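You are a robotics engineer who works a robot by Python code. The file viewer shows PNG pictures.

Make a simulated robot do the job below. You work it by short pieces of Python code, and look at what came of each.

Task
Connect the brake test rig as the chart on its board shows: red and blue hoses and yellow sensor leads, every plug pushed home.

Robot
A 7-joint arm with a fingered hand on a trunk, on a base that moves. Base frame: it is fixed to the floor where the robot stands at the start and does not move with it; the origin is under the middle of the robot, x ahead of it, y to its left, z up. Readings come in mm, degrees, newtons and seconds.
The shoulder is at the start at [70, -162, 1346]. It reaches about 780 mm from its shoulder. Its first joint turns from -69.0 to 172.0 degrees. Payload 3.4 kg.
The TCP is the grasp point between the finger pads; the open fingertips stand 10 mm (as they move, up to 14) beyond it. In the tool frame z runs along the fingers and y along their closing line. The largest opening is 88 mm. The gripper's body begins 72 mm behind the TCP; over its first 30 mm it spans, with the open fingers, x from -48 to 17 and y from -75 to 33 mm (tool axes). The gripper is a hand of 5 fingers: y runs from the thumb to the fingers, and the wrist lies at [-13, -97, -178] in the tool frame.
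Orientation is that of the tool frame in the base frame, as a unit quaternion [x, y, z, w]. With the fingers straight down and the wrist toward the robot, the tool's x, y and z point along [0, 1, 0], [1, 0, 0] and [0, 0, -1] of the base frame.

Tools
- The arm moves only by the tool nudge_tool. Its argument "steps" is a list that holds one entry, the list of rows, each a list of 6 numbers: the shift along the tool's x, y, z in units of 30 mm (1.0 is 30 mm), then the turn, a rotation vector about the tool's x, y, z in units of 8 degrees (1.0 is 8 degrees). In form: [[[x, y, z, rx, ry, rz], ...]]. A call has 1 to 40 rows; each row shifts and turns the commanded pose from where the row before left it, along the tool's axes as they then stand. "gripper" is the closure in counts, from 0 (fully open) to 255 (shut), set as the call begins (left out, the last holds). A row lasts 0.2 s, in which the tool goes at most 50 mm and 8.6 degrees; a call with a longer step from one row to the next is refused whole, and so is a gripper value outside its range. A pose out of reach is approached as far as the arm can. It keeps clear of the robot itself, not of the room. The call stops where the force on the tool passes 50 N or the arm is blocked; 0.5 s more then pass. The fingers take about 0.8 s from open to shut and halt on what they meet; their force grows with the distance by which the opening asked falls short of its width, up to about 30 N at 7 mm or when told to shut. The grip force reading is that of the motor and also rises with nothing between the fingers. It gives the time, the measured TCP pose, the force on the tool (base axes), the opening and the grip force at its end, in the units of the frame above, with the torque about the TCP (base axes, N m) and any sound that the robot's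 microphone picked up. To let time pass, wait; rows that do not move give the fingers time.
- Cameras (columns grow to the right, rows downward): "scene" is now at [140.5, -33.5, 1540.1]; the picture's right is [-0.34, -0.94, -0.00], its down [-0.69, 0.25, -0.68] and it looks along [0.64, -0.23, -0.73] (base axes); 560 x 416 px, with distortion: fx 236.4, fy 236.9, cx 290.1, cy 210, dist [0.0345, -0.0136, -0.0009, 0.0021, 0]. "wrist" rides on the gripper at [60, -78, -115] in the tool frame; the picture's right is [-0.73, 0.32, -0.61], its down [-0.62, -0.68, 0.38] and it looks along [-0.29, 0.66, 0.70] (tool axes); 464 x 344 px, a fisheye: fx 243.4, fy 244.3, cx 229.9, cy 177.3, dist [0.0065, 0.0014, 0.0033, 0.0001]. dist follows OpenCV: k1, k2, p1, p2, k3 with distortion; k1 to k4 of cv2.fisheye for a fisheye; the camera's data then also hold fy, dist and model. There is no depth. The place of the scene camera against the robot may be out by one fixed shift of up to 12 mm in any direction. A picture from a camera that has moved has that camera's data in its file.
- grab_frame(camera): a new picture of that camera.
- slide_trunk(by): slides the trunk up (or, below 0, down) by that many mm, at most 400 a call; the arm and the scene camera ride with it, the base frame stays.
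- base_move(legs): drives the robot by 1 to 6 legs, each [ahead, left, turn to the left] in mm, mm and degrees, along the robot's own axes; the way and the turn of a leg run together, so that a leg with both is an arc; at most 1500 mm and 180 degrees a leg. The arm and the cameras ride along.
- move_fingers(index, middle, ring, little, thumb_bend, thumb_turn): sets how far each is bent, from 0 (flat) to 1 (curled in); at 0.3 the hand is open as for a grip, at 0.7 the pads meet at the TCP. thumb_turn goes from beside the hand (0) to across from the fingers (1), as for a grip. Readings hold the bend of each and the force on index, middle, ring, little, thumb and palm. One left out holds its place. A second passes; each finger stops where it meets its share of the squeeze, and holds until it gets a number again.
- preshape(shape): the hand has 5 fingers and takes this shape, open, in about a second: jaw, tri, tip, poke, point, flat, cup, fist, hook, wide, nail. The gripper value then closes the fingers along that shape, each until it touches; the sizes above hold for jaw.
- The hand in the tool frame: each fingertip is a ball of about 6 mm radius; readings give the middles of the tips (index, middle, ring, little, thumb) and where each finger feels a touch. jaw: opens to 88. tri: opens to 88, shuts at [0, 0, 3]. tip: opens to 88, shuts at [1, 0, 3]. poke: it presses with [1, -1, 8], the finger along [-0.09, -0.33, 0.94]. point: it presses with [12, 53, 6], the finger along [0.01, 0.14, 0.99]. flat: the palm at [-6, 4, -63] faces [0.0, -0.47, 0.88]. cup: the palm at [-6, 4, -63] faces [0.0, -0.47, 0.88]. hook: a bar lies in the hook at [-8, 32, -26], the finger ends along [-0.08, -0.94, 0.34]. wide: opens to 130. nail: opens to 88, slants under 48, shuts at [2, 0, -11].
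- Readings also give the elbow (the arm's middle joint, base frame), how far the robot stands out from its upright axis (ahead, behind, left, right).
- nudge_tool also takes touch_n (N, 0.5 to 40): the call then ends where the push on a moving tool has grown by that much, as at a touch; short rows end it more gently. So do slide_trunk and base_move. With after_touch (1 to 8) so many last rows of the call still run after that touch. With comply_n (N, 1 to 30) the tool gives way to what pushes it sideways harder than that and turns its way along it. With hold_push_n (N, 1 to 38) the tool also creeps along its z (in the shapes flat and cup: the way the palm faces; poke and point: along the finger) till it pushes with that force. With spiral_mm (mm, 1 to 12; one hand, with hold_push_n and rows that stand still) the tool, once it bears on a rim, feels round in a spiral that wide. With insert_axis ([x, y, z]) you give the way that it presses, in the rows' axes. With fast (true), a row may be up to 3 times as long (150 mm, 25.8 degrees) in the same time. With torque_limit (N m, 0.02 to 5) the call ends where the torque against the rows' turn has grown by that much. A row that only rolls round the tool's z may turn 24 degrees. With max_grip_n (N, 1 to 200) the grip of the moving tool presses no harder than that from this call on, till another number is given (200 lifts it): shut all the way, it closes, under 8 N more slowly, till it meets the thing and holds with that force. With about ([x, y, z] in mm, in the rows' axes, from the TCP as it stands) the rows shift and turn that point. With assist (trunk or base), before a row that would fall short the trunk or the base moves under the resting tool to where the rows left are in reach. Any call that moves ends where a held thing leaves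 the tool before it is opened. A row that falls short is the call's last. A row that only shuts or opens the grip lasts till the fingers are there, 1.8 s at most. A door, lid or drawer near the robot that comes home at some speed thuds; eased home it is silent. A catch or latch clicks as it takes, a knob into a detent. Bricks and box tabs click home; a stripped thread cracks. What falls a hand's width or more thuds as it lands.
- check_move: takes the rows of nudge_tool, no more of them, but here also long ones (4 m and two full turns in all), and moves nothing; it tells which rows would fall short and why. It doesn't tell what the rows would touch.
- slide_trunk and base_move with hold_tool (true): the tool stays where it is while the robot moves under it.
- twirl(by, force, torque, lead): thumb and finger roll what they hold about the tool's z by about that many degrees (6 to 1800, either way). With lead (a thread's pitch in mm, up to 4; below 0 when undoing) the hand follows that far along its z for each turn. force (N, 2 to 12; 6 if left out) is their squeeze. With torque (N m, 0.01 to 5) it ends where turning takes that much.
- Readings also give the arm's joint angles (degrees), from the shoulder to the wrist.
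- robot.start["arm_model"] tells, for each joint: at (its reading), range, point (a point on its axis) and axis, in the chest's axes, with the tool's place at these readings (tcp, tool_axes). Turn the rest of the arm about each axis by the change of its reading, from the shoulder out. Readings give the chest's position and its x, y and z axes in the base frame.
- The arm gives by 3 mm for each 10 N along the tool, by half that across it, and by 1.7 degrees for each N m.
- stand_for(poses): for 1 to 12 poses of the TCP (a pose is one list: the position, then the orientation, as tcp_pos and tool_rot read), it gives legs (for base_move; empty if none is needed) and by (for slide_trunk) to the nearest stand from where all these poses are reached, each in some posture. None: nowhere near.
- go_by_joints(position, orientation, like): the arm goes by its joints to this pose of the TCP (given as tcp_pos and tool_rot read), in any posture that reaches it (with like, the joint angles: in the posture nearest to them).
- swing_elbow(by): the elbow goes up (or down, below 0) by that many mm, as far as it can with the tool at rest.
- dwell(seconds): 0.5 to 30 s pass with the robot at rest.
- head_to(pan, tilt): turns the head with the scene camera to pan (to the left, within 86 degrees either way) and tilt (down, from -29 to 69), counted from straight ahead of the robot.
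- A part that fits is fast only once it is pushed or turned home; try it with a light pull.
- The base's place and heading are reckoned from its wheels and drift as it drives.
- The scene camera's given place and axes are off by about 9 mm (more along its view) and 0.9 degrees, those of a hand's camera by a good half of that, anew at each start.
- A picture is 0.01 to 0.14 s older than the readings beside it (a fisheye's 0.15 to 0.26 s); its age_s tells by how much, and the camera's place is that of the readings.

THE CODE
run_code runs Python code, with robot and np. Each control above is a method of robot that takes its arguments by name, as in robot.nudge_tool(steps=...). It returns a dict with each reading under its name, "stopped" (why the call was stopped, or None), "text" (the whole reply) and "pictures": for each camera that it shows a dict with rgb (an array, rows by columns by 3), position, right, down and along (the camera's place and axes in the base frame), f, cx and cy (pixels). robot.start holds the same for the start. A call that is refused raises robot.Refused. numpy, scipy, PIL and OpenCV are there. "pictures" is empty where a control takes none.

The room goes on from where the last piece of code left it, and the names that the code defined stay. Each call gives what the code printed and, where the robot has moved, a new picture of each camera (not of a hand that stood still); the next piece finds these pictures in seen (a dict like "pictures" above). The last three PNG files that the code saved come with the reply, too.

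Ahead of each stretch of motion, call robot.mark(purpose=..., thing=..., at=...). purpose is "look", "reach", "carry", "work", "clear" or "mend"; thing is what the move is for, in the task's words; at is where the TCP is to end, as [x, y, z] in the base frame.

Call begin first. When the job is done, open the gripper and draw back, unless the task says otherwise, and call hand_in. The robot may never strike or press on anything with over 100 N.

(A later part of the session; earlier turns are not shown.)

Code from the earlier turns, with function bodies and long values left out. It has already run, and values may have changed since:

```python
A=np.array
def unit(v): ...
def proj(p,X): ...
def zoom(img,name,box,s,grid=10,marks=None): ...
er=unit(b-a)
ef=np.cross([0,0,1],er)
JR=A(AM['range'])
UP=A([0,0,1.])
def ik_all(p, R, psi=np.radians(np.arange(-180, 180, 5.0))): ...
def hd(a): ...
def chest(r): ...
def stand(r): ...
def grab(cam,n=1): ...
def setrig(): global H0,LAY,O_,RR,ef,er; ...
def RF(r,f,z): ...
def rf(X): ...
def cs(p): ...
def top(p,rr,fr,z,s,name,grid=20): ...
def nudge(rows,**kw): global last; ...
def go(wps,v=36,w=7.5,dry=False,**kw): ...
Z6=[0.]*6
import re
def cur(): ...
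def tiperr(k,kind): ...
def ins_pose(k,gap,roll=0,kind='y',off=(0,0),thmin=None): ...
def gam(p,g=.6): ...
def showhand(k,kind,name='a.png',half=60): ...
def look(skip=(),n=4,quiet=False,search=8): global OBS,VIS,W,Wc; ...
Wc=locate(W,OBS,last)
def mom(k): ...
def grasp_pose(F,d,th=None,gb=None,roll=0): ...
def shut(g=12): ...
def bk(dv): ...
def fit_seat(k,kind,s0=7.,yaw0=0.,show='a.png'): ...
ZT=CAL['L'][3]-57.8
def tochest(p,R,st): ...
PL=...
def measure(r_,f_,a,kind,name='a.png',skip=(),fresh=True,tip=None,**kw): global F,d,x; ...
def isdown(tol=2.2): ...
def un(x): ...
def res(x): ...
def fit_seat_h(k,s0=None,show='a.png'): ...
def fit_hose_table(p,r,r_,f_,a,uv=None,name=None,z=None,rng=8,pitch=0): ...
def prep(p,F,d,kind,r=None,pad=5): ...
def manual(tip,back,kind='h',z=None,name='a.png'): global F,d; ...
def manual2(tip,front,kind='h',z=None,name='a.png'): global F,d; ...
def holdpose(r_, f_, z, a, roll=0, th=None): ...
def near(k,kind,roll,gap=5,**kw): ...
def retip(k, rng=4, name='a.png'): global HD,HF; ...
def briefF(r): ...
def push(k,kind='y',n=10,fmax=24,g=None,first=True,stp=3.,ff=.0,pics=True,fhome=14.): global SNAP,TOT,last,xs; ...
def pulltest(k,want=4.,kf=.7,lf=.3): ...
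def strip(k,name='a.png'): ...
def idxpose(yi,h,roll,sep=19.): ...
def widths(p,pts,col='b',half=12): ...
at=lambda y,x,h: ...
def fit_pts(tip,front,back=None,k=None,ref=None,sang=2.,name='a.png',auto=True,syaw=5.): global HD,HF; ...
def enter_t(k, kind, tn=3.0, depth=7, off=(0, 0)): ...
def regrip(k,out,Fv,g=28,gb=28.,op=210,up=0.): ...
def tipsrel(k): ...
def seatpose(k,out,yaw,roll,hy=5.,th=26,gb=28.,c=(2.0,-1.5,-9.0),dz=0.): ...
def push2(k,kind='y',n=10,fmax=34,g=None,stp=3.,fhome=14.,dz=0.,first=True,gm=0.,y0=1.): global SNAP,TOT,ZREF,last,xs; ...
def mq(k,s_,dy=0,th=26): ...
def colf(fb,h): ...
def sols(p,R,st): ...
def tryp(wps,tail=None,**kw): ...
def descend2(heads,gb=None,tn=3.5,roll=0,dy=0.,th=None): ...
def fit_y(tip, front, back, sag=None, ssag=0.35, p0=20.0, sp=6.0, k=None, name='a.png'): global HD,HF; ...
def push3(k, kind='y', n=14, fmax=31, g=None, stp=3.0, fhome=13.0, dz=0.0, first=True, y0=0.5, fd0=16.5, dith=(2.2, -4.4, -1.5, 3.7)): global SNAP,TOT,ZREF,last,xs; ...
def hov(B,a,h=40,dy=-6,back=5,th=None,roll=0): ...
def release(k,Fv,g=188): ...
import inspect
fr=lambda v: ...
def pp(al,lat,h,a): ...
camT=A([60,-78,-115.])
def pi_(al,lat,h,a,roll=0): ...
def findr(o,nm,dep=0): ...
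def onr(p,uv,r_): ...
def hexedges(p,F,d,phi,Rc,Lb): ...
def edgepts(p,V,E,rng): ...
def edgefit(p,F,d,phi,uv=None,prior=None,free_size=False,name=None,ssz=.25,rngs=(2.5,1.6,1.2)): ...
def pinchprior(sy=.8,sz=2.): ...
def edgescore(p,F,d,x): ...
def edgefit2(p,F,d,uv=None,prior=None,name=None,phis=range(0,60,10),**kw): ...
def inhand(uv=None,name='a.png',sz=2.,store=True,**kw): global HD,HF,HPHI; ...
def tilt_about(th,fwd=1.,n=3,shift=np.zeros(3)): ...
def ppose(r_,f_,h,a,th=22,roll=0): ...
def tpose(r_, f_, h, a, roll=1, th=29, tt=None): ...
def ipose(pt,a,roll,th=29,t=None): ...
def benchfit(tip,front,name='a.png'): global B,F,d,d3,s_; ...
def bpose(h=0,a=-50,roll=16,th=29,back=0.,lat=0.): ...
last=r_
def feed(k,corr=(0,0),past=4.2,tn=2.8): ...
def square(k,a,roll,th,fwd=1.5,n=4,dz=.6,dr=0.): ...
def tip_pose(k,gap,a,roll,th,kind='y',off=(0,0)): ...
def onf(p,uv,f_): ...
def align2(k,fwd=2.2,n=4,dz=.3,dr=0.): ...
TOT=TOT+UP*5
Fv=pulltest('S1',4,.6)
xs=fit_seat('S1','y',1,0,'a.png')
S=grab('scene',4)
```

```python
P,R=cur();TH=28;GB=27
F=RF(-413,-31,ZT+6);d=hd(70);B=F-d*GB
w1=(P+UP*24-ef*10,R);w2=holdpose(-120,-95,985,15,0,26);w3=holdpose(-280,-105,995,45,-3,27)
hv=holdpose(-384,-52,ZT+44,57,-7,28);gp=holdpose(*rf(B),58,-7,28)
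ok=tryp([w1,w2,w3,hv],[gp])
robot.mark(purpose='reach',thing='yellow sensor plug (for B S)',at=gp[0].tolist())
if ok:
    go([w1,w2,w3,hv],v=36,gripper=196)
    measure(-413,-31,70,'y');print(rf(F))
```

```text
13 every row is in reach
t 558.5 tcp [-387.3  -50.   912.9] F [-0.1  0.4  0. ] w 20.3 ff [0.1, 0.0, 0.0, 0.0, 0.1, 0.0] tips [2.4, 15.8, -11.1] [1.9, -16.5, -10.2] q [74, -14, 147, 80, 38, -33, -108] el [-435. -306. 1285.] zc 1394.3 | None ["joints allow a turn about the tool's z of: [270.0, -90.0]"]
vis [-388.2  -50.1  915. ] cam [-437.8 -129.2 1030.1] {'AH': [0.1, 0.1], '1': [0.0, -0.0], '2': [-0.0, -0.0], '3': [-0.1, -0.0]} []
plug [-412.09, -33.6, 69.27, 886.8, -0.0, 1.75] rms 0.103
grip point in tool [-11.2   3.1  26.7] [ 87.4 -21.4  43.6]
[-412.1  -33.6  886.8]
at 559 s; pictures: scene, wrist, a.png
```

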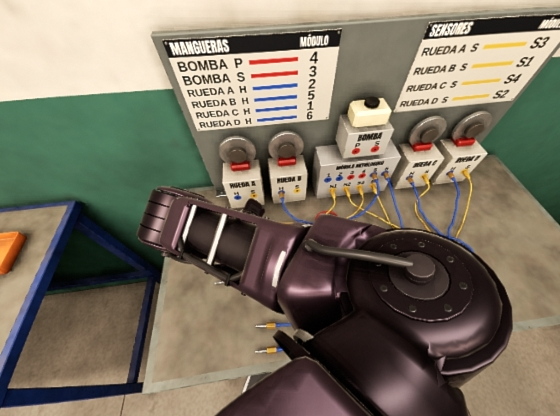

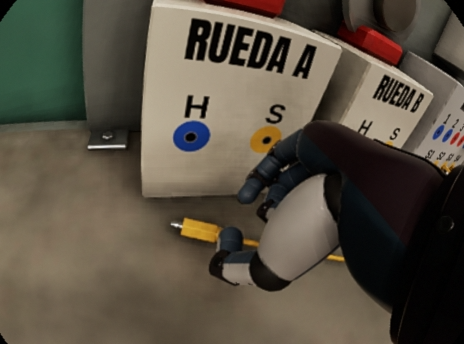

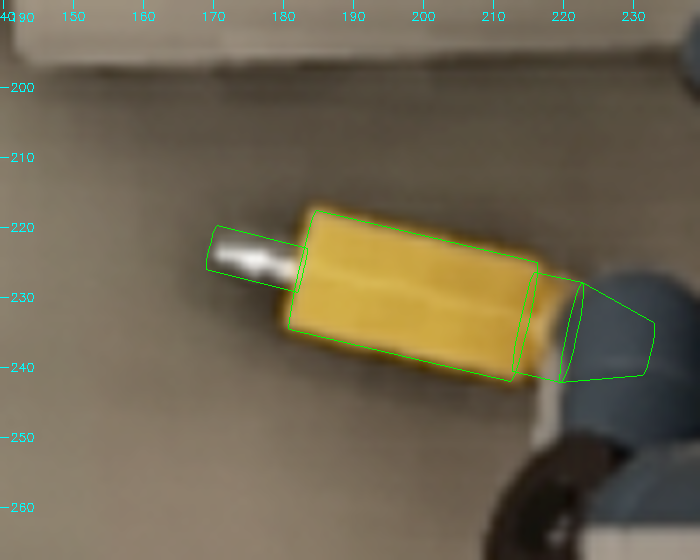

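```python
descend2([60],gb=28,roll=-5,dy=-1.)
ok=isdown();P,R=cur();print([rf(P+R@A(last['fingertips'][i]))-[0,0,ZT] for i in(0,4)])
zoom(gam(Wc,.6)['rgb'],'b.png',(150,130,330,270),5)
```

```text
heading 60
t 561.4 tcp [-388.5  -41.4  877.9] F [ 0.5 -0.8  1.4] w 20.9 ff [0.0, 0.0, 0.0, 0.0, 1.1, 0.0] tips [2.4, 15.8, -11.1] [2.2, -17.4, -12.7] q [67, -10, 145, 69, 36, -30, -108] el [-411. -302. 1251.] zc 1395.3 | stopped in row 11: the force on the tool changed by as much as was asked; the commanded pose now lies on the row's line, as far along as the tool got ['touch: [-, -, -, -, [-2.4, -20.7, -4.8]]', "joints allow a turn about the tool's z of: [110.0, -130.0]", "stopped in row 11: the force on the tool changed by as much as was asked; the commanded pose now lies on the row's line, as far along as the tool got"]
tips over bench 7.3 grip point in tool [ 1.2 -0.7 -9.8]
[array([-379.2,  -28.8,    9.2]), array([-394.8,  -58.1,    7.6])]
at 561 s; pictures: scene, wrist, b.png
```

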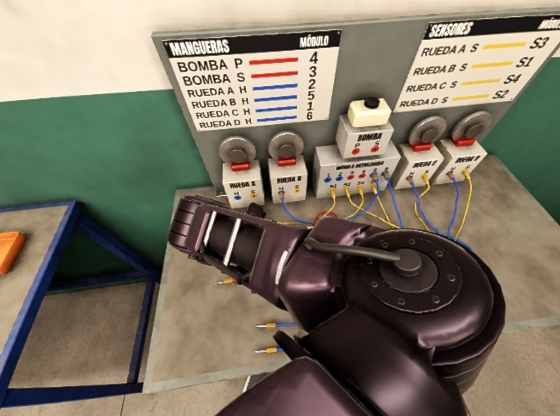

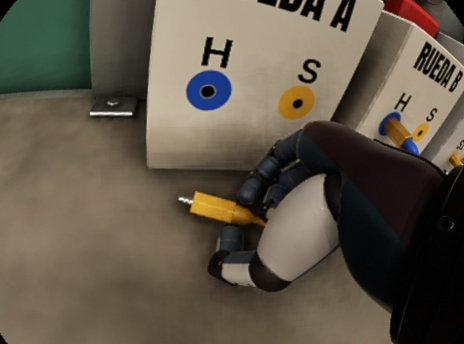

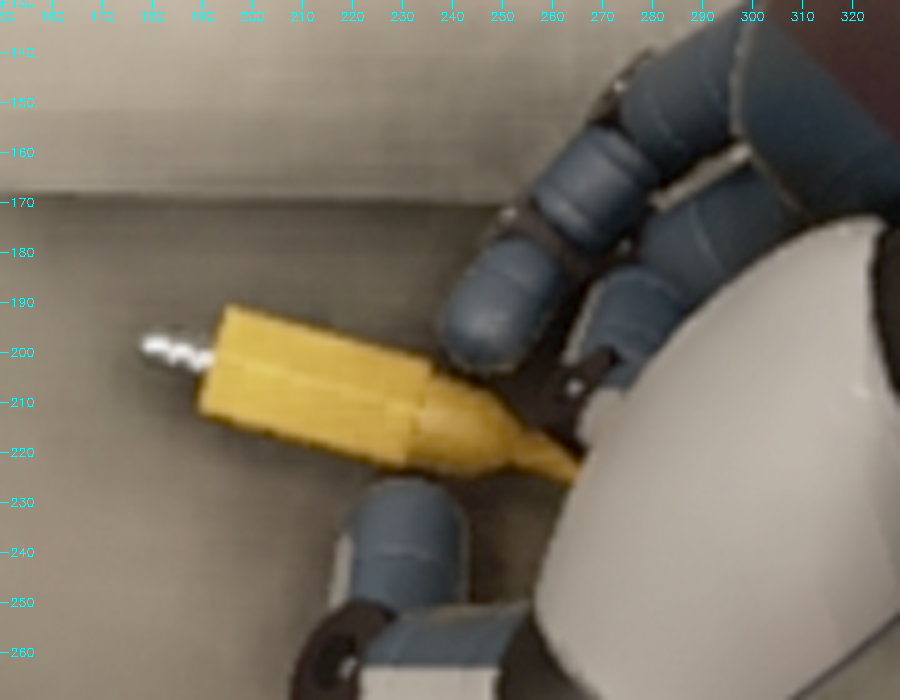

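```python
shut(15)
look(quiet=True);zoom(gam(Wc,.6)['rgb'],'b.png',(150,160,280,255),8)
```

```text
t 563.8 tcp [-387.4  -42.1  875.8] F [-0.2 -1.7  3.3] w 3.7 ff [13.2, 0.0, 0.0, 0.0, 15.4, 0.1] tips [2.5, 6.0, -9.6] [3.3, -11.0, -12.5] q [66, -10, 145, 68, 36, -30, -108] el [-409. -298. 1250.] zc 1396.0 | None ['mean force: [-0.6, 0.66, 3.05]', 'touch: [[4.1, 2.9, -8.1], -, -, -, [3.9, -7.5, -6.6]]', "joints allow a turn about the tool's z of: [100.0, -120.0]"]
at 564 s; pictures: scene, wrist, b.png
```

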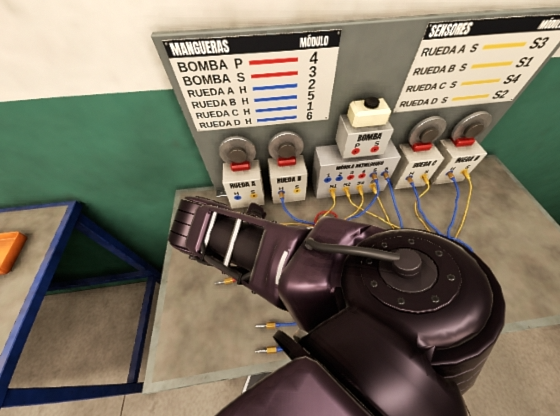

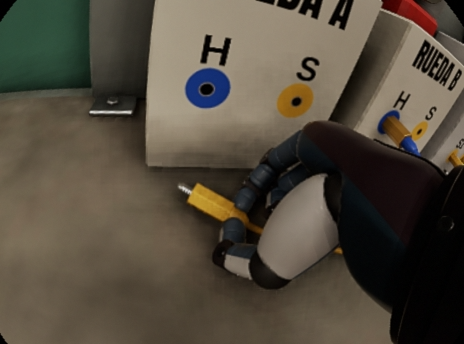

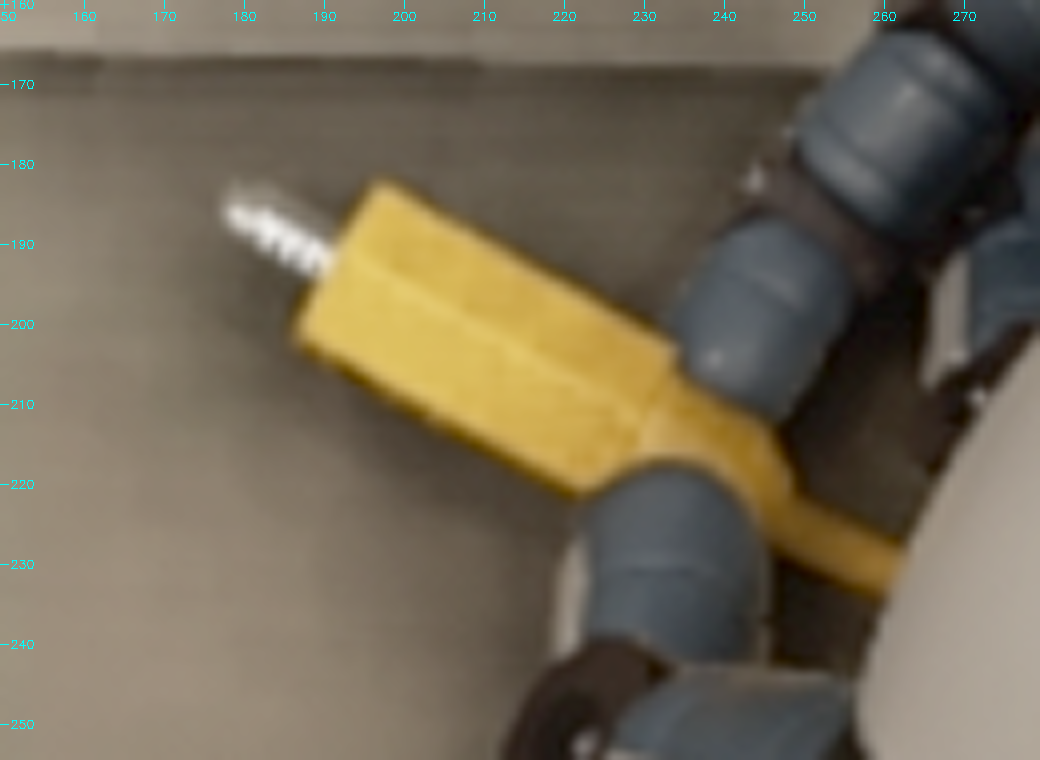

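```python
HD=unit(A([np.cos(np.radians(16)),0,np.sin(np.radians(16))]));HF=A([2.5,-2.6,-11])+HD*27
fit_y(A([181,185.5]),A([191.5,192]),A([229.3,211.5]),0.,name=None)
P,R=cur();REF=(HF.copy(),HD.copy())
w1=(P+UP*18-ef*6,R);w2=holdpose(-345,-75,960,45,2,25);w3=holdpose(-250,-95,992,18,18,22);w4=holdpose(-204,-80,968,2,28,19)
pt,Rt=ins_pose('BS',14,30,'y',thmin=18)
ok=tryp([w1,w2,w3,w4,(pt-ef*6+UP*5,Rt),(pt,Rt)],[(pt+ef*26,Rt)],v=24,w=6.5);print(rf(pt+Rt@camT+ef*23.5))
robot.mark(purpose='carry',thing='yellow sensor plug to B S',at=pt.tolist())
if ok:
    go([w1,w2,w3,w4,(pt-ef*6+UP*5,Rt),(pt,Rt)],v=24,w=6.5)
    look(n=6);zoom(gam(Wc,.7)['rgb'],'b.png',(130,145,270,250),8,marks=[proj(Wc,RF(*LAY['BS']))])
```

```text
in hand F [29.5 -2.9 -2.4] pitch 16.2(+-1.4) yaw -1.6(+-1.1) pinch [  2.7  -2.1 -10.2] back 27.9 tip [38.6 -3.1  0.2] res [-1.1  0.2  1.1 -0.3 -0.3  0.2  0.1  0.  -0.3 -0.6  0.4]
15 every row is in reach
[-209.9   -3.8 1077.3]
t 567.3 tcp [-205.7  -51.7  926.2] F [-0.6 -0.2 -0.4] w 3.8 ff [6.3, 0.0, 0.1, 0.0, 6.0, 0.0] tips [2.5, 6.0, -9.6] [3.4, -11.0, -11.1] q [83, 13, 147, 85, -63, -22, 17] el [-329. -206. 1338.] zc 1395.6 | None ['touch: [[3.4, 3.7, -9.6], -, -, -, [2.0, -7.5, -9.2]]', "joints allow a turn about the tool's z of: [0.0, -190.0]"]
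vis [-205.2  -50.3  926.6] cam [-211.4  -27.9 1073. ] {'BS': [0.0, 0.0]} []
at 567 s; pictures: scene, wrist, b.png
```

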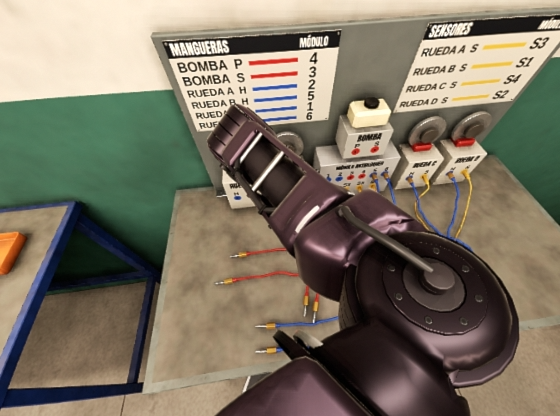

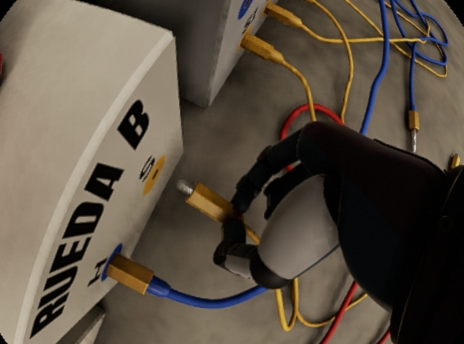

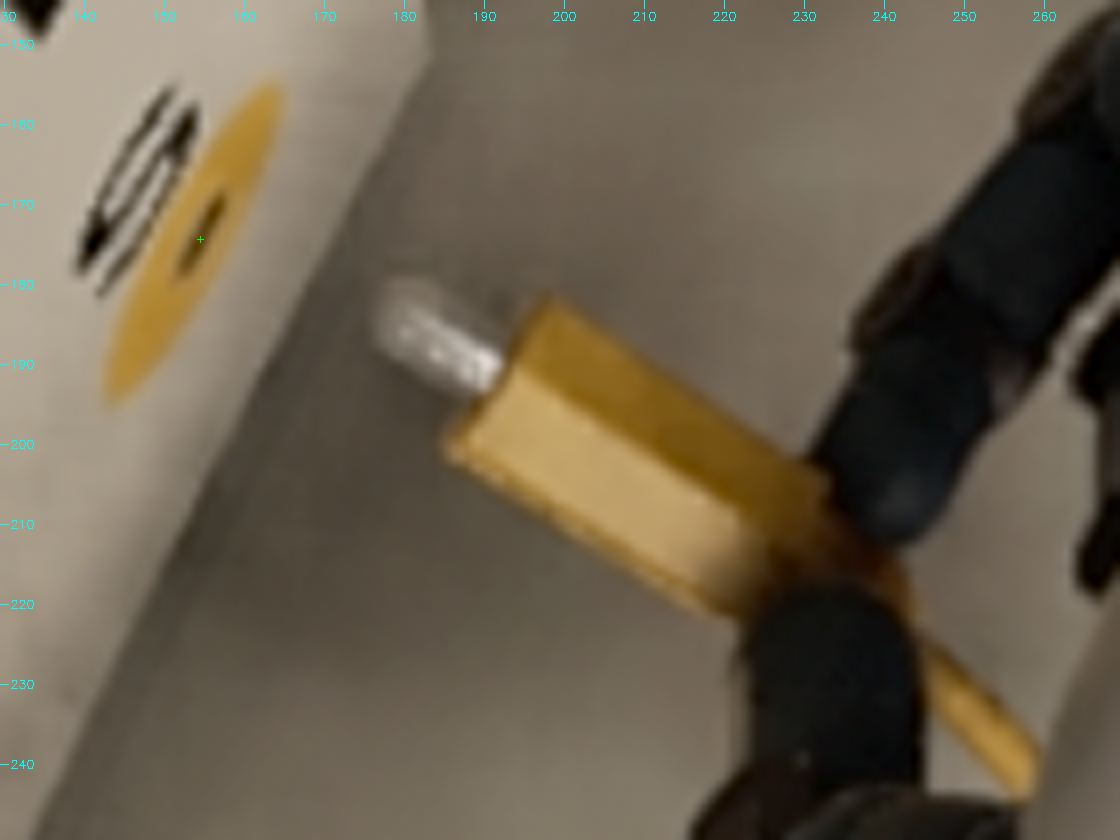

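```python
fit_y(A([180.6,184]),A([191.8,190.8]),A([227.8,213.3]),-.9,p0=12,k='BS');tiperr('BS','y')
pt,Rt=tip_pose('BS',5,2,32,18);print(rf(pt+Rt@camT+ef*14),(Rt@HD)@RR)
robot.mark(purpose='carry',thing='yellow sensor plug to B S',at=pt.tolist())
if tryp([(pt,Rt)],[(pt+ef*8+UP*5,Rt),(pt+ef*22+UP*6,Rt)],v=4.5,w=2.5):
    go([(pt,Rt)],v=4.,w=2.5)
    look(n=6);tiperr('BS','y');showhand('BS','y','b.png')
```

```text
in hand F [30.2 -3.5 -4. ] pitch 10.2(+-1.4) yaw -1.3(+-1.1) pinch [ 2.6 -2.8 -9. ] back 28.0 tip [39.5 -3.7 -2.3] res [ 0.  -0.2  0.2  0.4 -0.2 -0.7 -0.8  0.5 -0.3 -0.3  0.2]
tip-socket [2.14, -13.34, 1.31] yaw -4.1 pitch 6.6
[-204.8   -6.5 1074.7] [0.  1.  0.1]
3 every row is in reach
t 568.5 tcp [-205.1  -42.3  923.7] F [ 0.2 -0.1 -0.7] w 3.9 ff [6.1, 0.0, 0.0, 0.1, 5.9, 0.1] tips [4.0, 6.4, -9.6] [3.4, -11.0, -11.1] q [80, 12, 143, 83, -62, -29, 17] el [-327. -211. 1323.] zc 1395.7 | None ['touch: [[3.3, 2.9, -8.5], -, -, -, [2.2, -6.9, -9.1]]', "joints allow a turn about the tool's z of: [80.0, -170.0]"]
vis [-205.7  -42.6  923.2] cam [-206.2  -22.  1069.9] {'BS': [0.0, -0.0]} []
tip-socket [0.1, -5.54, -1.9] yaw -1.2 pitch 7.2
at 568 s; pictures: scene, wrist, a.png, b.png
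```

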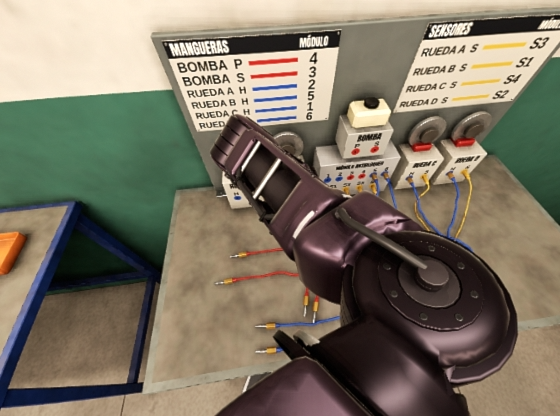

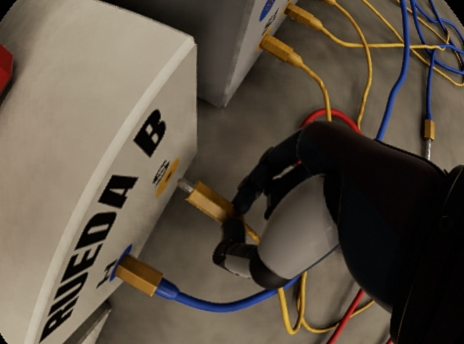

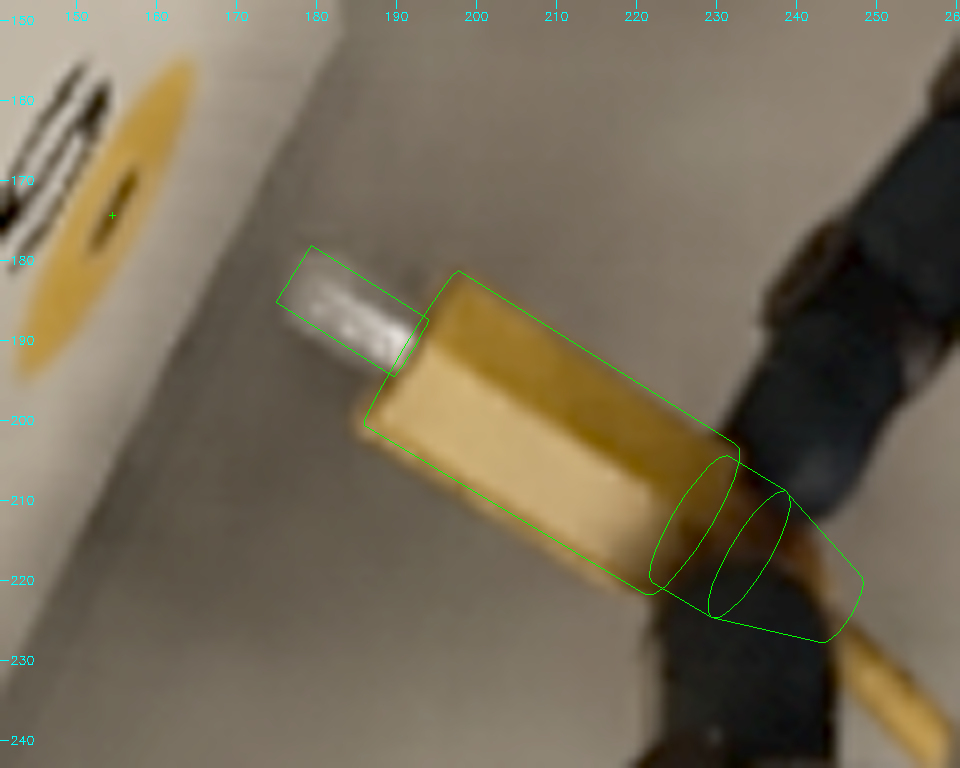

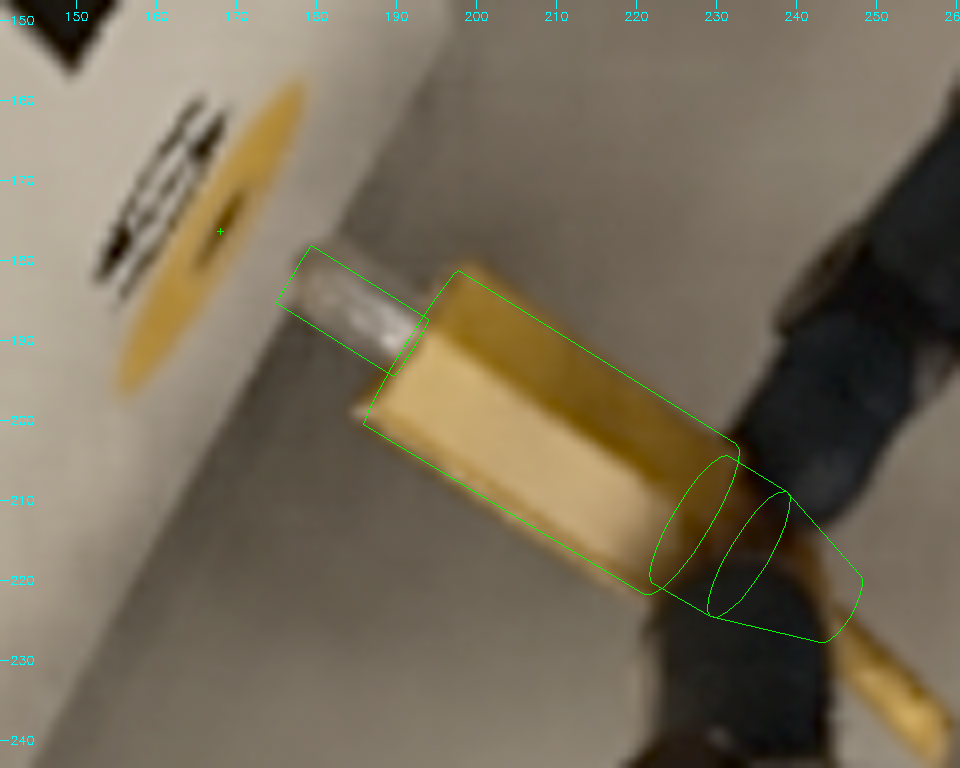

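```python
fit_y(A([181.1,182.8]),A([192.2,189.8]),A([227.8,213.2]),-1.1,p0=9,k='BS',name=None)
enter_t('BS','y',tn=3.2,depth=3.5)
look(n=6);xs=fit_seat('BS','y',7,0,'a.png');mom('BS');tipsrel('BS')
zoom(gam(Wc,.65)['rgb'],'b.png',(165,162,250,232),12,marks=[proj(Wc,RF(*LAY['BS']))])
```

```text
in hand F [30.4 -3.3 -4.7] pitch 8.7(+-1.4) yaw -1.0(+-1.1) pinch [ 3.4 -2.8 -8.8] back 27.4 tip [39.8 -3.5 -3.3] res [ 0.1 -0.2  0.3  0.5 -0.4 -0.9 -1.   0.5 -0.2 -0.1  0.2]
tip-socket [0.85, -5.54, -1.19] yaw -2.3 pitch 8.2
t 570.5 tcp [-207.2  -35.   925.4] F [-0.1 -0.6  0.8] w 3.3 ff [8.8, 0.0, 0.1, 0.1, 9.1, 0.0] tips [2.3, 6.1, -9.9] [2.3, -10.7, -12.2] q [79, 11, 140, 81, -64, -31, 22] el [-333. -212. 1317.] zc 1395.3 | stopped in row 6: the force on the tool changed by as much as was asked; the commanded pose now lies on the row's line, as far along as the tool got ['touch: [[2.3, 4.1, -7.3], -, -, -, [2.1, -7.2, -7.6]]', "joints allow a turn about the tool's z of: [80.0, -160.0]", "stopped in row 6: the force on the tool changed by as much as was asked; the commanded pose now lies on the row's line, as far along as the tool got"]
vis [-206.4  -34.4  925.3] cam [-207.2  -14.2 1072.1] {'1': [0.0, 0.0]} []
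seat: out 7.7 yaw -4.3 pitch 6.4 (kin yaw 1.5) lat 0.6 grip back 27.7 rms 0.17
F [-0.1 -0.6  0.8] M about hole [ 12.7  -8.7 -21. ]
index [  6.6 -34.9  -8.6] thumb [ -6.4 -36.1   2.3] mid [  0.1 -35.5  -3.1]
at 570 s; pictures: scene, wrist, a.png, b.png
```

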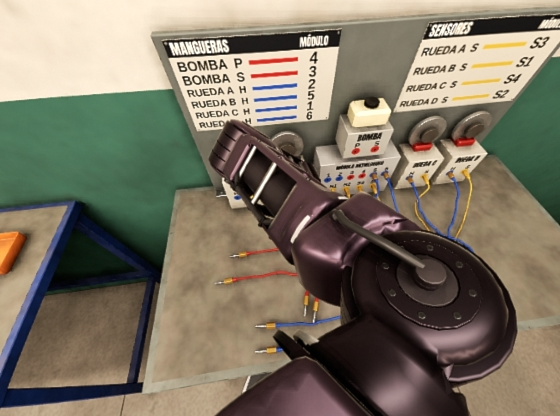

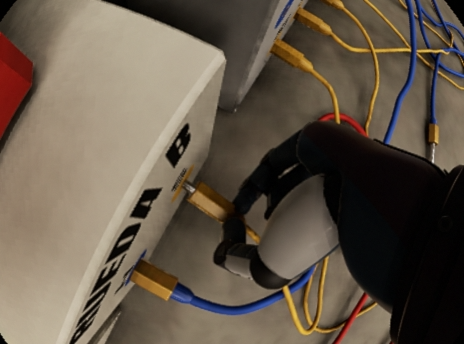

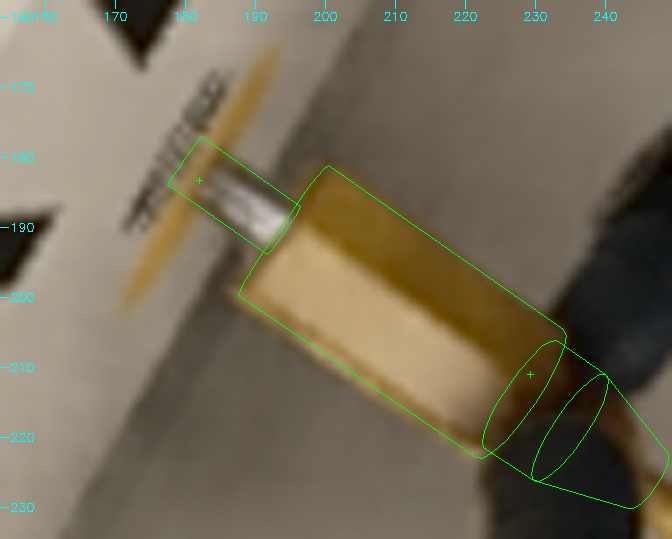

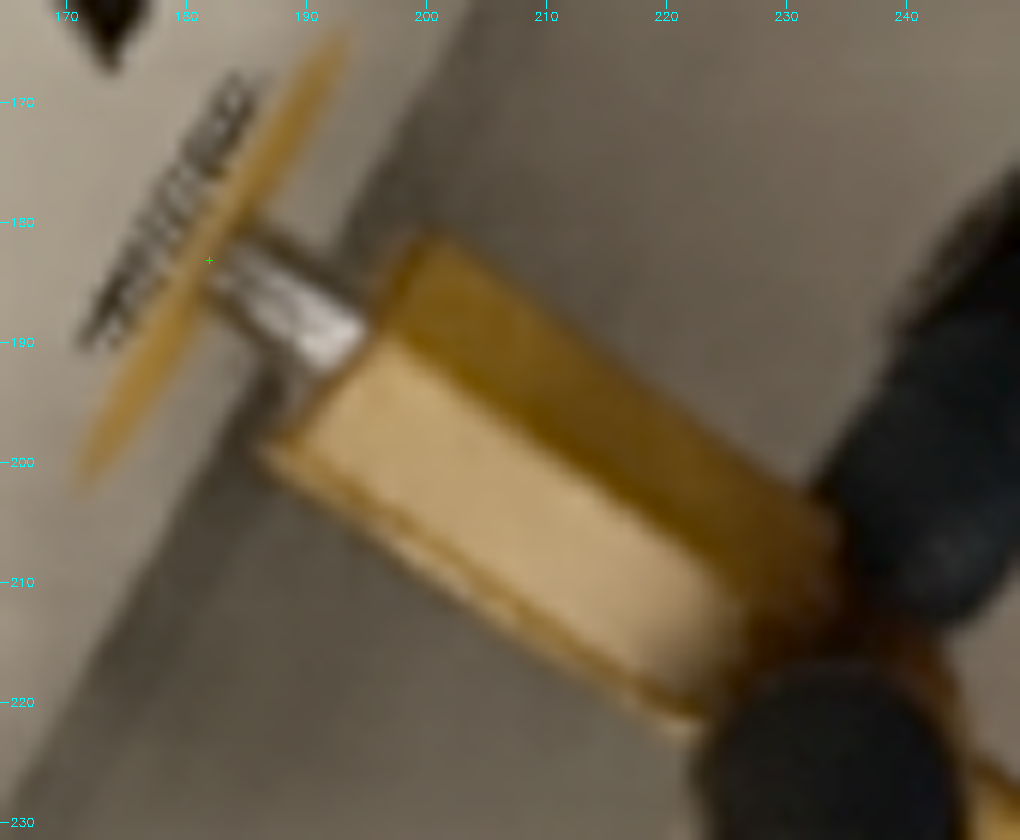

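```python
square('BS',1,32,22,fwd=2.6,n=4,dz=2.0,dr=1.6)
xs=fit_seat('BS','y',6,0,'a.png')
```

```text
cam at seat [-202.8  -14.5 1081.3] every row is in reach

t 571.7 tcp [-203.8  -33.2  931.4] F [-0.6 -4.3 -0.8] w 2.8 ff [14.7, 0.0, 0.0, 0.0, 14.2, 0.0] tips [2.3, 6.1, -9.9] [2.3, -10.7, -12.2] q [79, 9, 139, 84, -56, -30, 19] el [-342. -217. 1314.] zc 1393.3 | None ['touch: [[3.5, 3.1, -6.0], -, -, -, [2.7, -7.5, -6.7]]', "joints allow a turn about the tool's z of: [80.0, -170.0]"]
index [  7.8 -35.   -2.8] thumb [ -5.3 -36.    7.8] mid [  1.3 -35.5   2.5]
F [-0.6 -4.3 -0.8] M about hole [ -4.6  -6.9 -37.2]
seat: out 7.0 yaw -1.0 pitch -1.4 (kin yaw 3.4) lat -0.2 grip back 28.2 rms 0.13
at 572 s; pictures: scene, wrist, a.png
```

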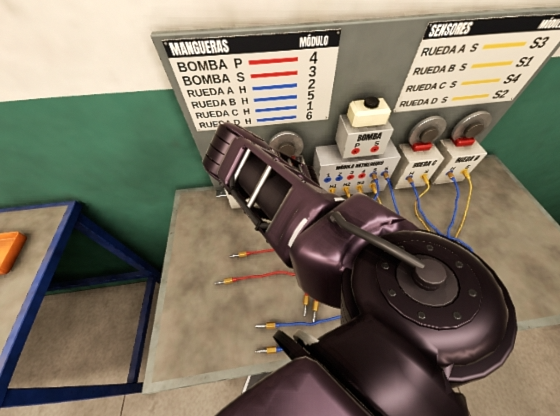

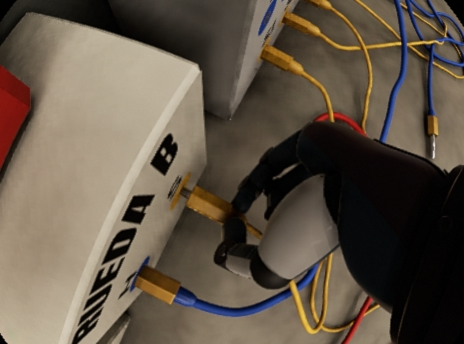

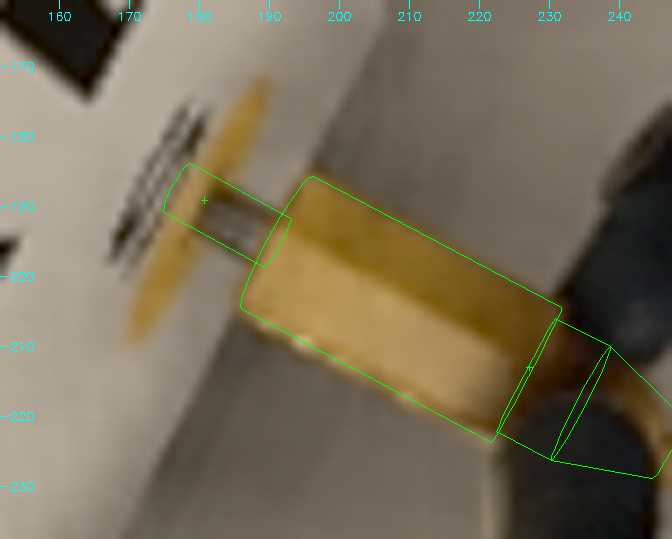

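```python
push3('BS','y',n=7,g=18,dz=.3,fmax=22)
print(last['fingertips'][0],last['fingertips'][4],re.search(r'touch: (.*)',last['text']).group(1));tipsrel('BS')
```

```text
F [-0.6 -4.3 -0.8] M about hole [ -4.6  -6.9 -37.2]
t 572.4 tcp [-205.1  -32.1  931.2] w 2.7 ff 19.9 16.8   | F [-0.1 -9.3 -2.2] M about hole [ 25.5 -25.5 -28.7]
seat: out 5.6 yaw -0.9 pitch -2.8 (kin yaw 4.8) lat 0.5 grip back 28.0 rms 0.13
t 573.1 tcp [-203.8  -30.8  932.8] w 2.7 ff 22.3 17.0   | F [ -0.1 -12.3  -1.9] M about hole [-12.4  33.6 -28. ]
seat: out 4.8 yaw -0.4 pitch -5.7 (kin yaw 4.6) lat 0.1 grip back 27.9 rms 0.12
t 573.8 tcp [-204.2  -27.9  931.4] w 2.7 ff 22.4 16.8  snap | F [  0.5 -10.6  -2. ] M about hole [-26.4  -7.4  -7.4]
seat: out -0.5 yaw 0.2 pitch -2.9 (kin yaw 5.7) lat 0.2 grip back 29.3 rms 0.12
t 574.5 tcp [-204.   -27.8  931.9] w 2.7 ff 25.2 16.9   | F [ -0.2 -14.3  -3. ] M about hole [ 13.5  21.  -54. ]
seat: out 0.0 yaw 0.7 pitch -5.8 (kin yaw 6.3) lat 0.3 grip back 28.8 rms 0.13
snap True commanded [ 0.1 11.5  2.5]
[2.1, 6.7, -9.2] [1.3, -10.0, -12.5] [[5.0, 3.5, -4.3], -, -, -, [2.8, -6.0, -6.6]]
index [  9.  -28.3  -2.3] thumb [ -3.7 -30.4   8.9] mid [  2.6 -29.3   3.3]
at 575 s; pictures: scene, wrist, a.png
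```

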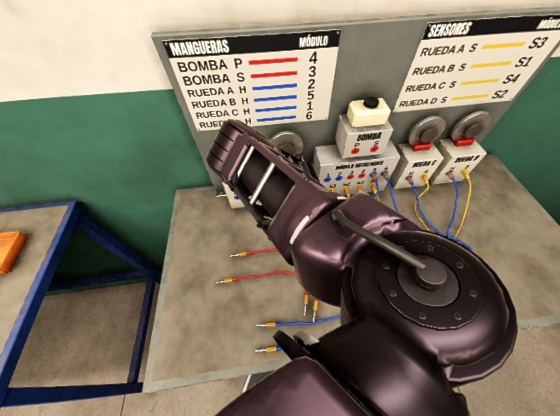

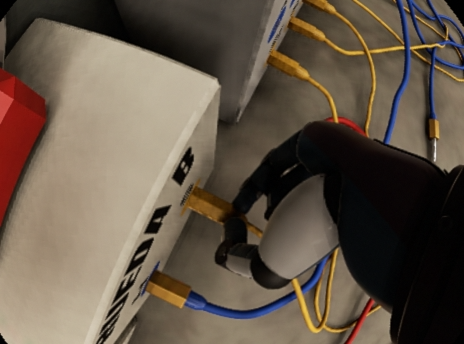

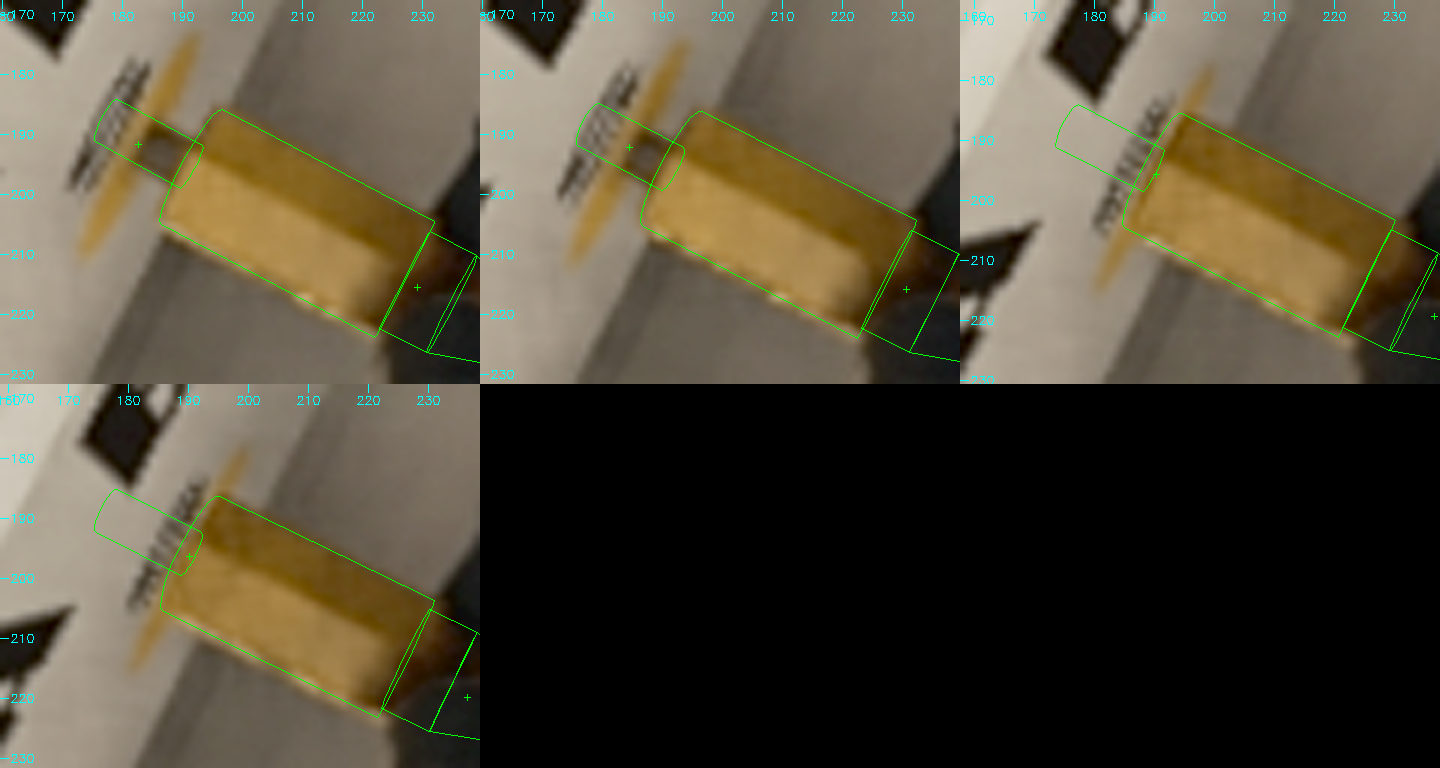

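```python
Fv=pulltest('BS',4,.55)
look(quiet=True);xs=fit_seat('BS','y',1,0,None)
assert xs[0]<1.8 and Fv[1]>1
release('BS',Fv,196)
P,R=cur();w1=(P-R[:,2]*24-ef*6,R);w2=holdpose(-200,-130,1000,22,16,25);w3=holdpose(-270,-215,1000,62,0,26)
hv=holdpose(-382,-190,ZT+45,88,0,27)
ok=tryp([w1,w2,w3,hv],[holdpose(-386,-187,ZT+7,88,0,27)])
robot.mark(purpose='reach',thing='red hose plug (for port 4)',at=holdpose(-386,-187,ZT+7,88,0,27)[0].tolist())
if ok:
    go([w1,w2,w3],v=34,gripper=186)
    look();top(gam(Wc,.65),(-520,80),(-420,20),ZT+4,2.2,'a.png',20)
    S=grab('scene',4);top(gam(cs(S),.85),(-580,300),(-500,20),ZT+5,1.6,'b.png',40)
```

```text
F [ -0.2 -14.3  -3. ] M about hole [ 18.6  20.6 -52.6]
t 575.8 tcp [-205.   -27.8  932.1] F [ 0.8  3.  -1.5] w 2.7 ff [16.0, 0.0, 0.0, 0.0, 16.1, 0.0] tips [2.1, 6.7, -9.2] [2.6, -10.0, -12.3] q [79, 9, 139, 84, -57, -30, 20] el [-342. -212. 1316.] zc 1394.9 | None ['mean force: [1.28, -2.0, -1.16]', 'touch: [[4.2, 2.8, -5.5], -, -, -, [3.7, -5.3, -7.3]]', "joints allow a turn about the tool's z of: [80.0, -180.0]"]
F [ 1.1  2.5 -1.3] M about hole [ -7.1 -46.3  54.8]
seat: out 0.7 yaw -2.1 pitch -4.9 (kin yaw 3.9) lat 0.5 grip back 28.8 rms 0.12
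t 576.7 tcp [-205.7  -29.3  932.3] F [0.8 0.6 0.1] w 23.7 ff [0.0, 0.1, 0.1, 0.0, 0.0, 0.0] tips [1.7, 16.7, -11.8] [2.3, -19.2, -9.8] q [79, 9, 139, 84, -57, -30, 20] el [-340. -215. 1315.] zc 1395.4 | None ["joints allow a turn about the tool's z of: [80.0, -170.0]"]
15 every row is in reach
CHECK 11 would fall short: row 11 (row 11: the arm would meet the robot's body; short by 8.0 mm and 3.0 degrees; another posture of the arm reaches the last pose; with assist the robot looks for a place from which the rows are in reach)

Traceback (most recent call last):
  File "code296", line 10, in <module>
    go([w1,w2,w3],v=34,gripper=186)
    ~~^^^^^^^^^^^^^^^^^^^^^^^^^^^^^
  File "code23", line 7, in go
    raise RuntimeError('not in reach')
RuntimeError: not in reach
at 577 s; pictures: scene, wrist
```

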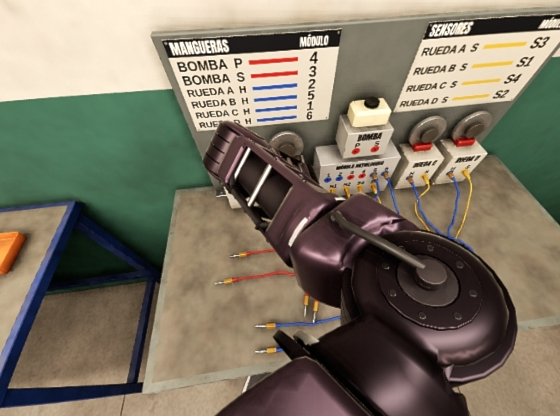

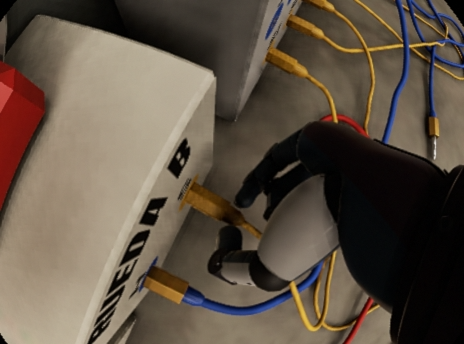

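```python
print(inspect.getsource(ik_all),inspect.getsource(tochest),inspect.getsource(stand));print(JR,stand())
PL.update(R1a=(-414,-187,89),R1b=(-458,-265,91),R2a=(-232,-365,163),R2b=(-208,-378,160),B1a=(-349,-400,87),B1b=(-353,-456,87),B4a=(-20,-217,100))
st=stand()
def allsols(p,R,st=None):
    q,el=ik_all(*tochest(p,R,st or stand()))
    if not len(q): return []
    lo=JR[:,0].copy();lo[3]=15;m=(np.minimum(q-lo,JR[:,1]-q)*[1,1.5,1,1,1,1.3,1]).min(1);out=[]
    for nm,sel in(('out',(el[:,1]<-200)&(q[:,5]<0)),('mid',(el[:,1]>=-200)&(el[:,1]<-120)&(q[:,5]<0)),('in',(el[:,1]>=-120)&(q[:,5]<0)),('outflip',(el[:,1]<-200)&(q[:,5]>0))):
        s=sel&(el[:,2]+(st or stand())[3]>1020)&(el[:,2]<40)
        if s.any(): i=np.where(s)[0][np.argmax(m[s])];out.append('%s %d %s'%(nm,m[i],q[i].round().astype(int).tolist()))
    return out
for k in['R1a','R1b','R2a','R2b','B1a','B1b','B4a','Y2b']:
    r_,f_,a=PL[k];print(k,PL[k],allsols(*grasp_pose(RF(r_,f_,ZT+6),hd(a),26,28)))
for k,roll in[('4',-8),('3',-8),('2',-8),('1',-8),('P',-8),('S',0),('AH',40),('AS',35)]:
    print(k,allsols(*holdpose(LAY[k][0],-30,LAY[k][2],3,roll,25)))
```

```text
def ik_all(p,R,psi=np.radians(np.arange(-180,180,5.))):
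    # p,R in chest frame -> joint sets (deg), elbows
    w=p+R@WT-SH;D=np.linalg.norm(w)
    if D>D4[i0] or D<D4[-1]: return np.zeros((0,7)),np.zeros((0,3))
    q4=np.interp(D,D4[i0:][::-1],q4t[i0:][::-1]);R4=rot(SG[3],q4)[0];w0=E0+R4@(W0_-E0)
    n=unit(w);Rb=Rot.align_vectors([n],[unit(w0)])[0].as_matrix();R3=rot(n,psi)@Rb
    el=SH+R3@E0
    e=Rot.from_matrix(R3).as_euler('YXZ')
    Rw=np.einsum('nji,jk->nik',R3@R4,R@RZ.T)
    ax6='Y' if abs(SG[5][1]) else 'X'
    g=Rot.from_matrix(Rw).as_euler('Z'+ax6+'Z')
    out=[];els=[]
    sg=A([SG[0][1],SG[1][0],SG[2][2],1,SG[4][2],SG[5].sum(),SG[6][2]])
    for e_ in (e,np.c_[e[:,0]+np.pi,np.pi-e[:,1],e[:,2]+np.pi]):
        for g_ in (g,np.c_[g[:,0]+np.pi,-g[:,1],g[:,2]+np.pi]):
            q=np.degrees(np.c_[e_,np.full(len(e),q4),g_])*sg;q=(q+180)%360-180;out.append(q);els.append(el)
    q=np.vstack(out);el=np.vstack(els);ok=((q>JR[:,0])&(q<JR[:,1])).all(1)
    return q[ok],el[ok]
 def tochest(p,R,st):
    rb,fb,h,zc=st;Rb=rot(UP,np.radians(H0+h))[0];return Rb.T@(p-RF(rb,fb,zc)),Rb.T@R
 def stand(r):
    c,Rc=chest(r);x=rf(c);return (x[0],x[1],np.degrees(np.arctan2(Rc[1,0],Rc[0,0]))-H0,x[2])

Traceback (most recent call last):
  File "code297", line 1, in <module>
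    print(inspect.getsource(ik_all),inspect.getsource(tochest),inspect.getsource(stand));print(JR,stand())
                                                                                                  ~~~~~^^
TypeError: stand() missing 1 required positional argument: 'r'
at 577 s; pictures: none, as the robot has not moved
```

```python
print(JR.T,stand(last))
PL.update(R1a=(-414,-187,89),R1b=(-458,-265,91),R2a=(-232,-365,163),R2b=(-208,-378,160),B1a=(-349,-400,87),B1b=(-353,-456,87),B4a=(-20,-217,100))
def allsols(p,R,st=None):
    st=st or stand(last);q,el=ik_all(*tochest(p,R,st))
    if not len(q): return []
    lo=JR[:,0].copy();lo[3]=15;m=(np.minimum(q-lo,JR[:,1]-q)*[1,1.5,1,1,1,1.3,1]).min(1);out=[]
    for nm,sel in(('out',(el[:,1]<-200)&(q[:,5]<0)),('mid',(el[:,1]>=-200)&(el[:,1]<-120)&(q[:,5]<0)),('in',(el[:,1]>=-120)&(q[:,5]<0)),('outflip',(el[:,1]<-200)&(q[:,5]>0))):
        s=sel&(el[:,2]+st[3]>1020)&(el[:,2]<40)
        if s.any(): i=np.where(s)[0][np.argmax(m[s])];out.append('%s %d %s'%(nm,m[i],q[i].round().astype(int).tolist()))
    return out
for k in['R1a','R1b','R2a','R2b','B1a','B1b','B4a','Y2b']:
    r_,f_,a=PL[k];print(k,PL[k],allsols(*grasp_pose(RF(r_,f_,ZT+6),hd(a),26,28)))
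for k,roll in[('4',-8),('3',-8),('2',-8),('1',-8),('P',-8),('S',0),('AH',40),('AS',35)]:
    print(k,allsols(*holdpose(LAY[k][0],-30,LAY[k][2],3,roll,25)))
c,Rc=chest(last);print(Rc.T@(A(last['elbow'])-c))
```

```text
[[ -66.  -23. -147.    2. -164.  -81. -172.]
 [ 170.  147.  147.  144.  164.   81.  172.]] (np.float64(-285.68409374315064), np.float64(-638.324574379747), array([[-11.5,  24.1,  18.1],
       [ 17.2,  18.2,  17.9]]), np.float64(1395.4))
R1a (-414, -187, 89) ['out 47 [-8, 31, -26, 96, -13, -43, 96]', 'mid 41 [-13, 5, 5, 96, 0, -39, 48]', 'in 16 [-9, -12, 24, 96, 8, -41, 17]', 'outflip 0 [19, 49, -73, 96, 163, 52, -42]']
R1b (-458, -265, 91) ['out 42 [-14, 18, -25, 101, -23, -48, 91]', 'mid 42 [-17, 8, -14, 101, -20, -43, 75]', 'in 20 [-19, -9, 4, 101, -11, -37, 44]', 'outflip 8 [-8, 27, -38, 101, 156, 53, -74]']
R2a (-232, -365, 163) ['out 37 [-28, 62, -31, 96, 127, -22, -72]', 'outflip 48 [19, 71, -97, 96, 35, 18, 35]']
R2b (-208, -378, 160) ['out 26 [-37, 62, -26, 96, 137, -21, -83]', 'outflip 48 [10, 73, -91, 96, 43, 21, 26]']
B1a (-349, -400, 87) ['out 30 [-35, 30, -40, 112, -53, -55, 126]', 'mid 18 [-48, 6, -13, 112, -47, -31, 96]', 'in 16 [-49, -9, 0, 112, -25, -20, 62]', 'outflip 30 [-35, 30, -40, 112, 127, 55, -54]']
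B1b (-353, -456, 87) ['out 27 [-37, 26, -47, 110, -62, -60, 131]', 'mid 15 [-51, 8, -23, 110, -65, -36, 115]', 'in 10 [-55, -7, -10, 110, -60, -20, 98]', 'outflip 27 [-37, 26, -47, 110, 118, 60, -49]']
B4a (-20, -217, 100) ['out 40 [-25, 72, -65, 62, -108, -48, -126]', 'outflip 40 [-25, 72, -65, 62, 72, 48, 54]']
Y2b (-8, -316, -115) ['out 31 [39, 69, -115, 73, 126, -56, -129]', 'outflip 31 [39, 69, -115, 73, -54, 56, 51]']
4 ['out 45 [45, 7, 101, 79, -54, -29, 44]', 'outflip 38 [42, 7, 98, 79, 126, 32, -132]']
3 ['out 38 [27, 3, 74, 82, -53, -49, 71]', 'mid 37 [29, 2, 78, 82, -55, -46, 68]', 'outflip 37 [27, 3, 74, 82, 127, 49, -109]']
2 ['out 26 [18, 3, 57, 84, -51, -61, 84]', 'mid 33 [23, 0, 65, 84, -55, -55, 79]', 'outflip 26 [18, 3, 57, 84, 129, 61, -96]']
1 ['out 13 [13, 5, 43, 84, -49, -70, 95]', 'mid 28 [23, -2, 59, 84, -59, -59, 85]', 'outflip 13 [13, 5, 43, 84, 131, 70, -85]']
P ['out 34 [76, 3, 112, 102, -53, -23, 10]', 'mid 36 [73, 2, 109, 102, -55, -27, 16]', 'outflip 17 [31, 3, 67, 102, 131, 68, -124]']
S ['out 44 [65, 12, 103, 97, -50, -45, 15]', 'outflip 25 [14, 100, -61, 97, -135, 61, -13]']
AH ['out 15 [76, 38, -131, 71, 63, -37, -157]', 'mid 15 [31, -11, 43, 71, -28, -69, 108]', 'in 15 [33, -13, 48, 71, -31, -68, 105]', 'outflip 38 [63, 43, -107, 71, -125, 48, 14]']
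AS ['out 13 [75, 45, -129, 76, 58, -42, -159]', 'mid 15 [76, -11, 131, 76, -66, -27, 53]', 'in 15 [74, -12, 127, 76, -64, -30, 56]', 'outflip 36 [64, 49, -109, 76, -127, 50, 13]']
[ 360.7 -228.8  -79.8]
at 577 s; pictures: none, as the robot has not moved
```

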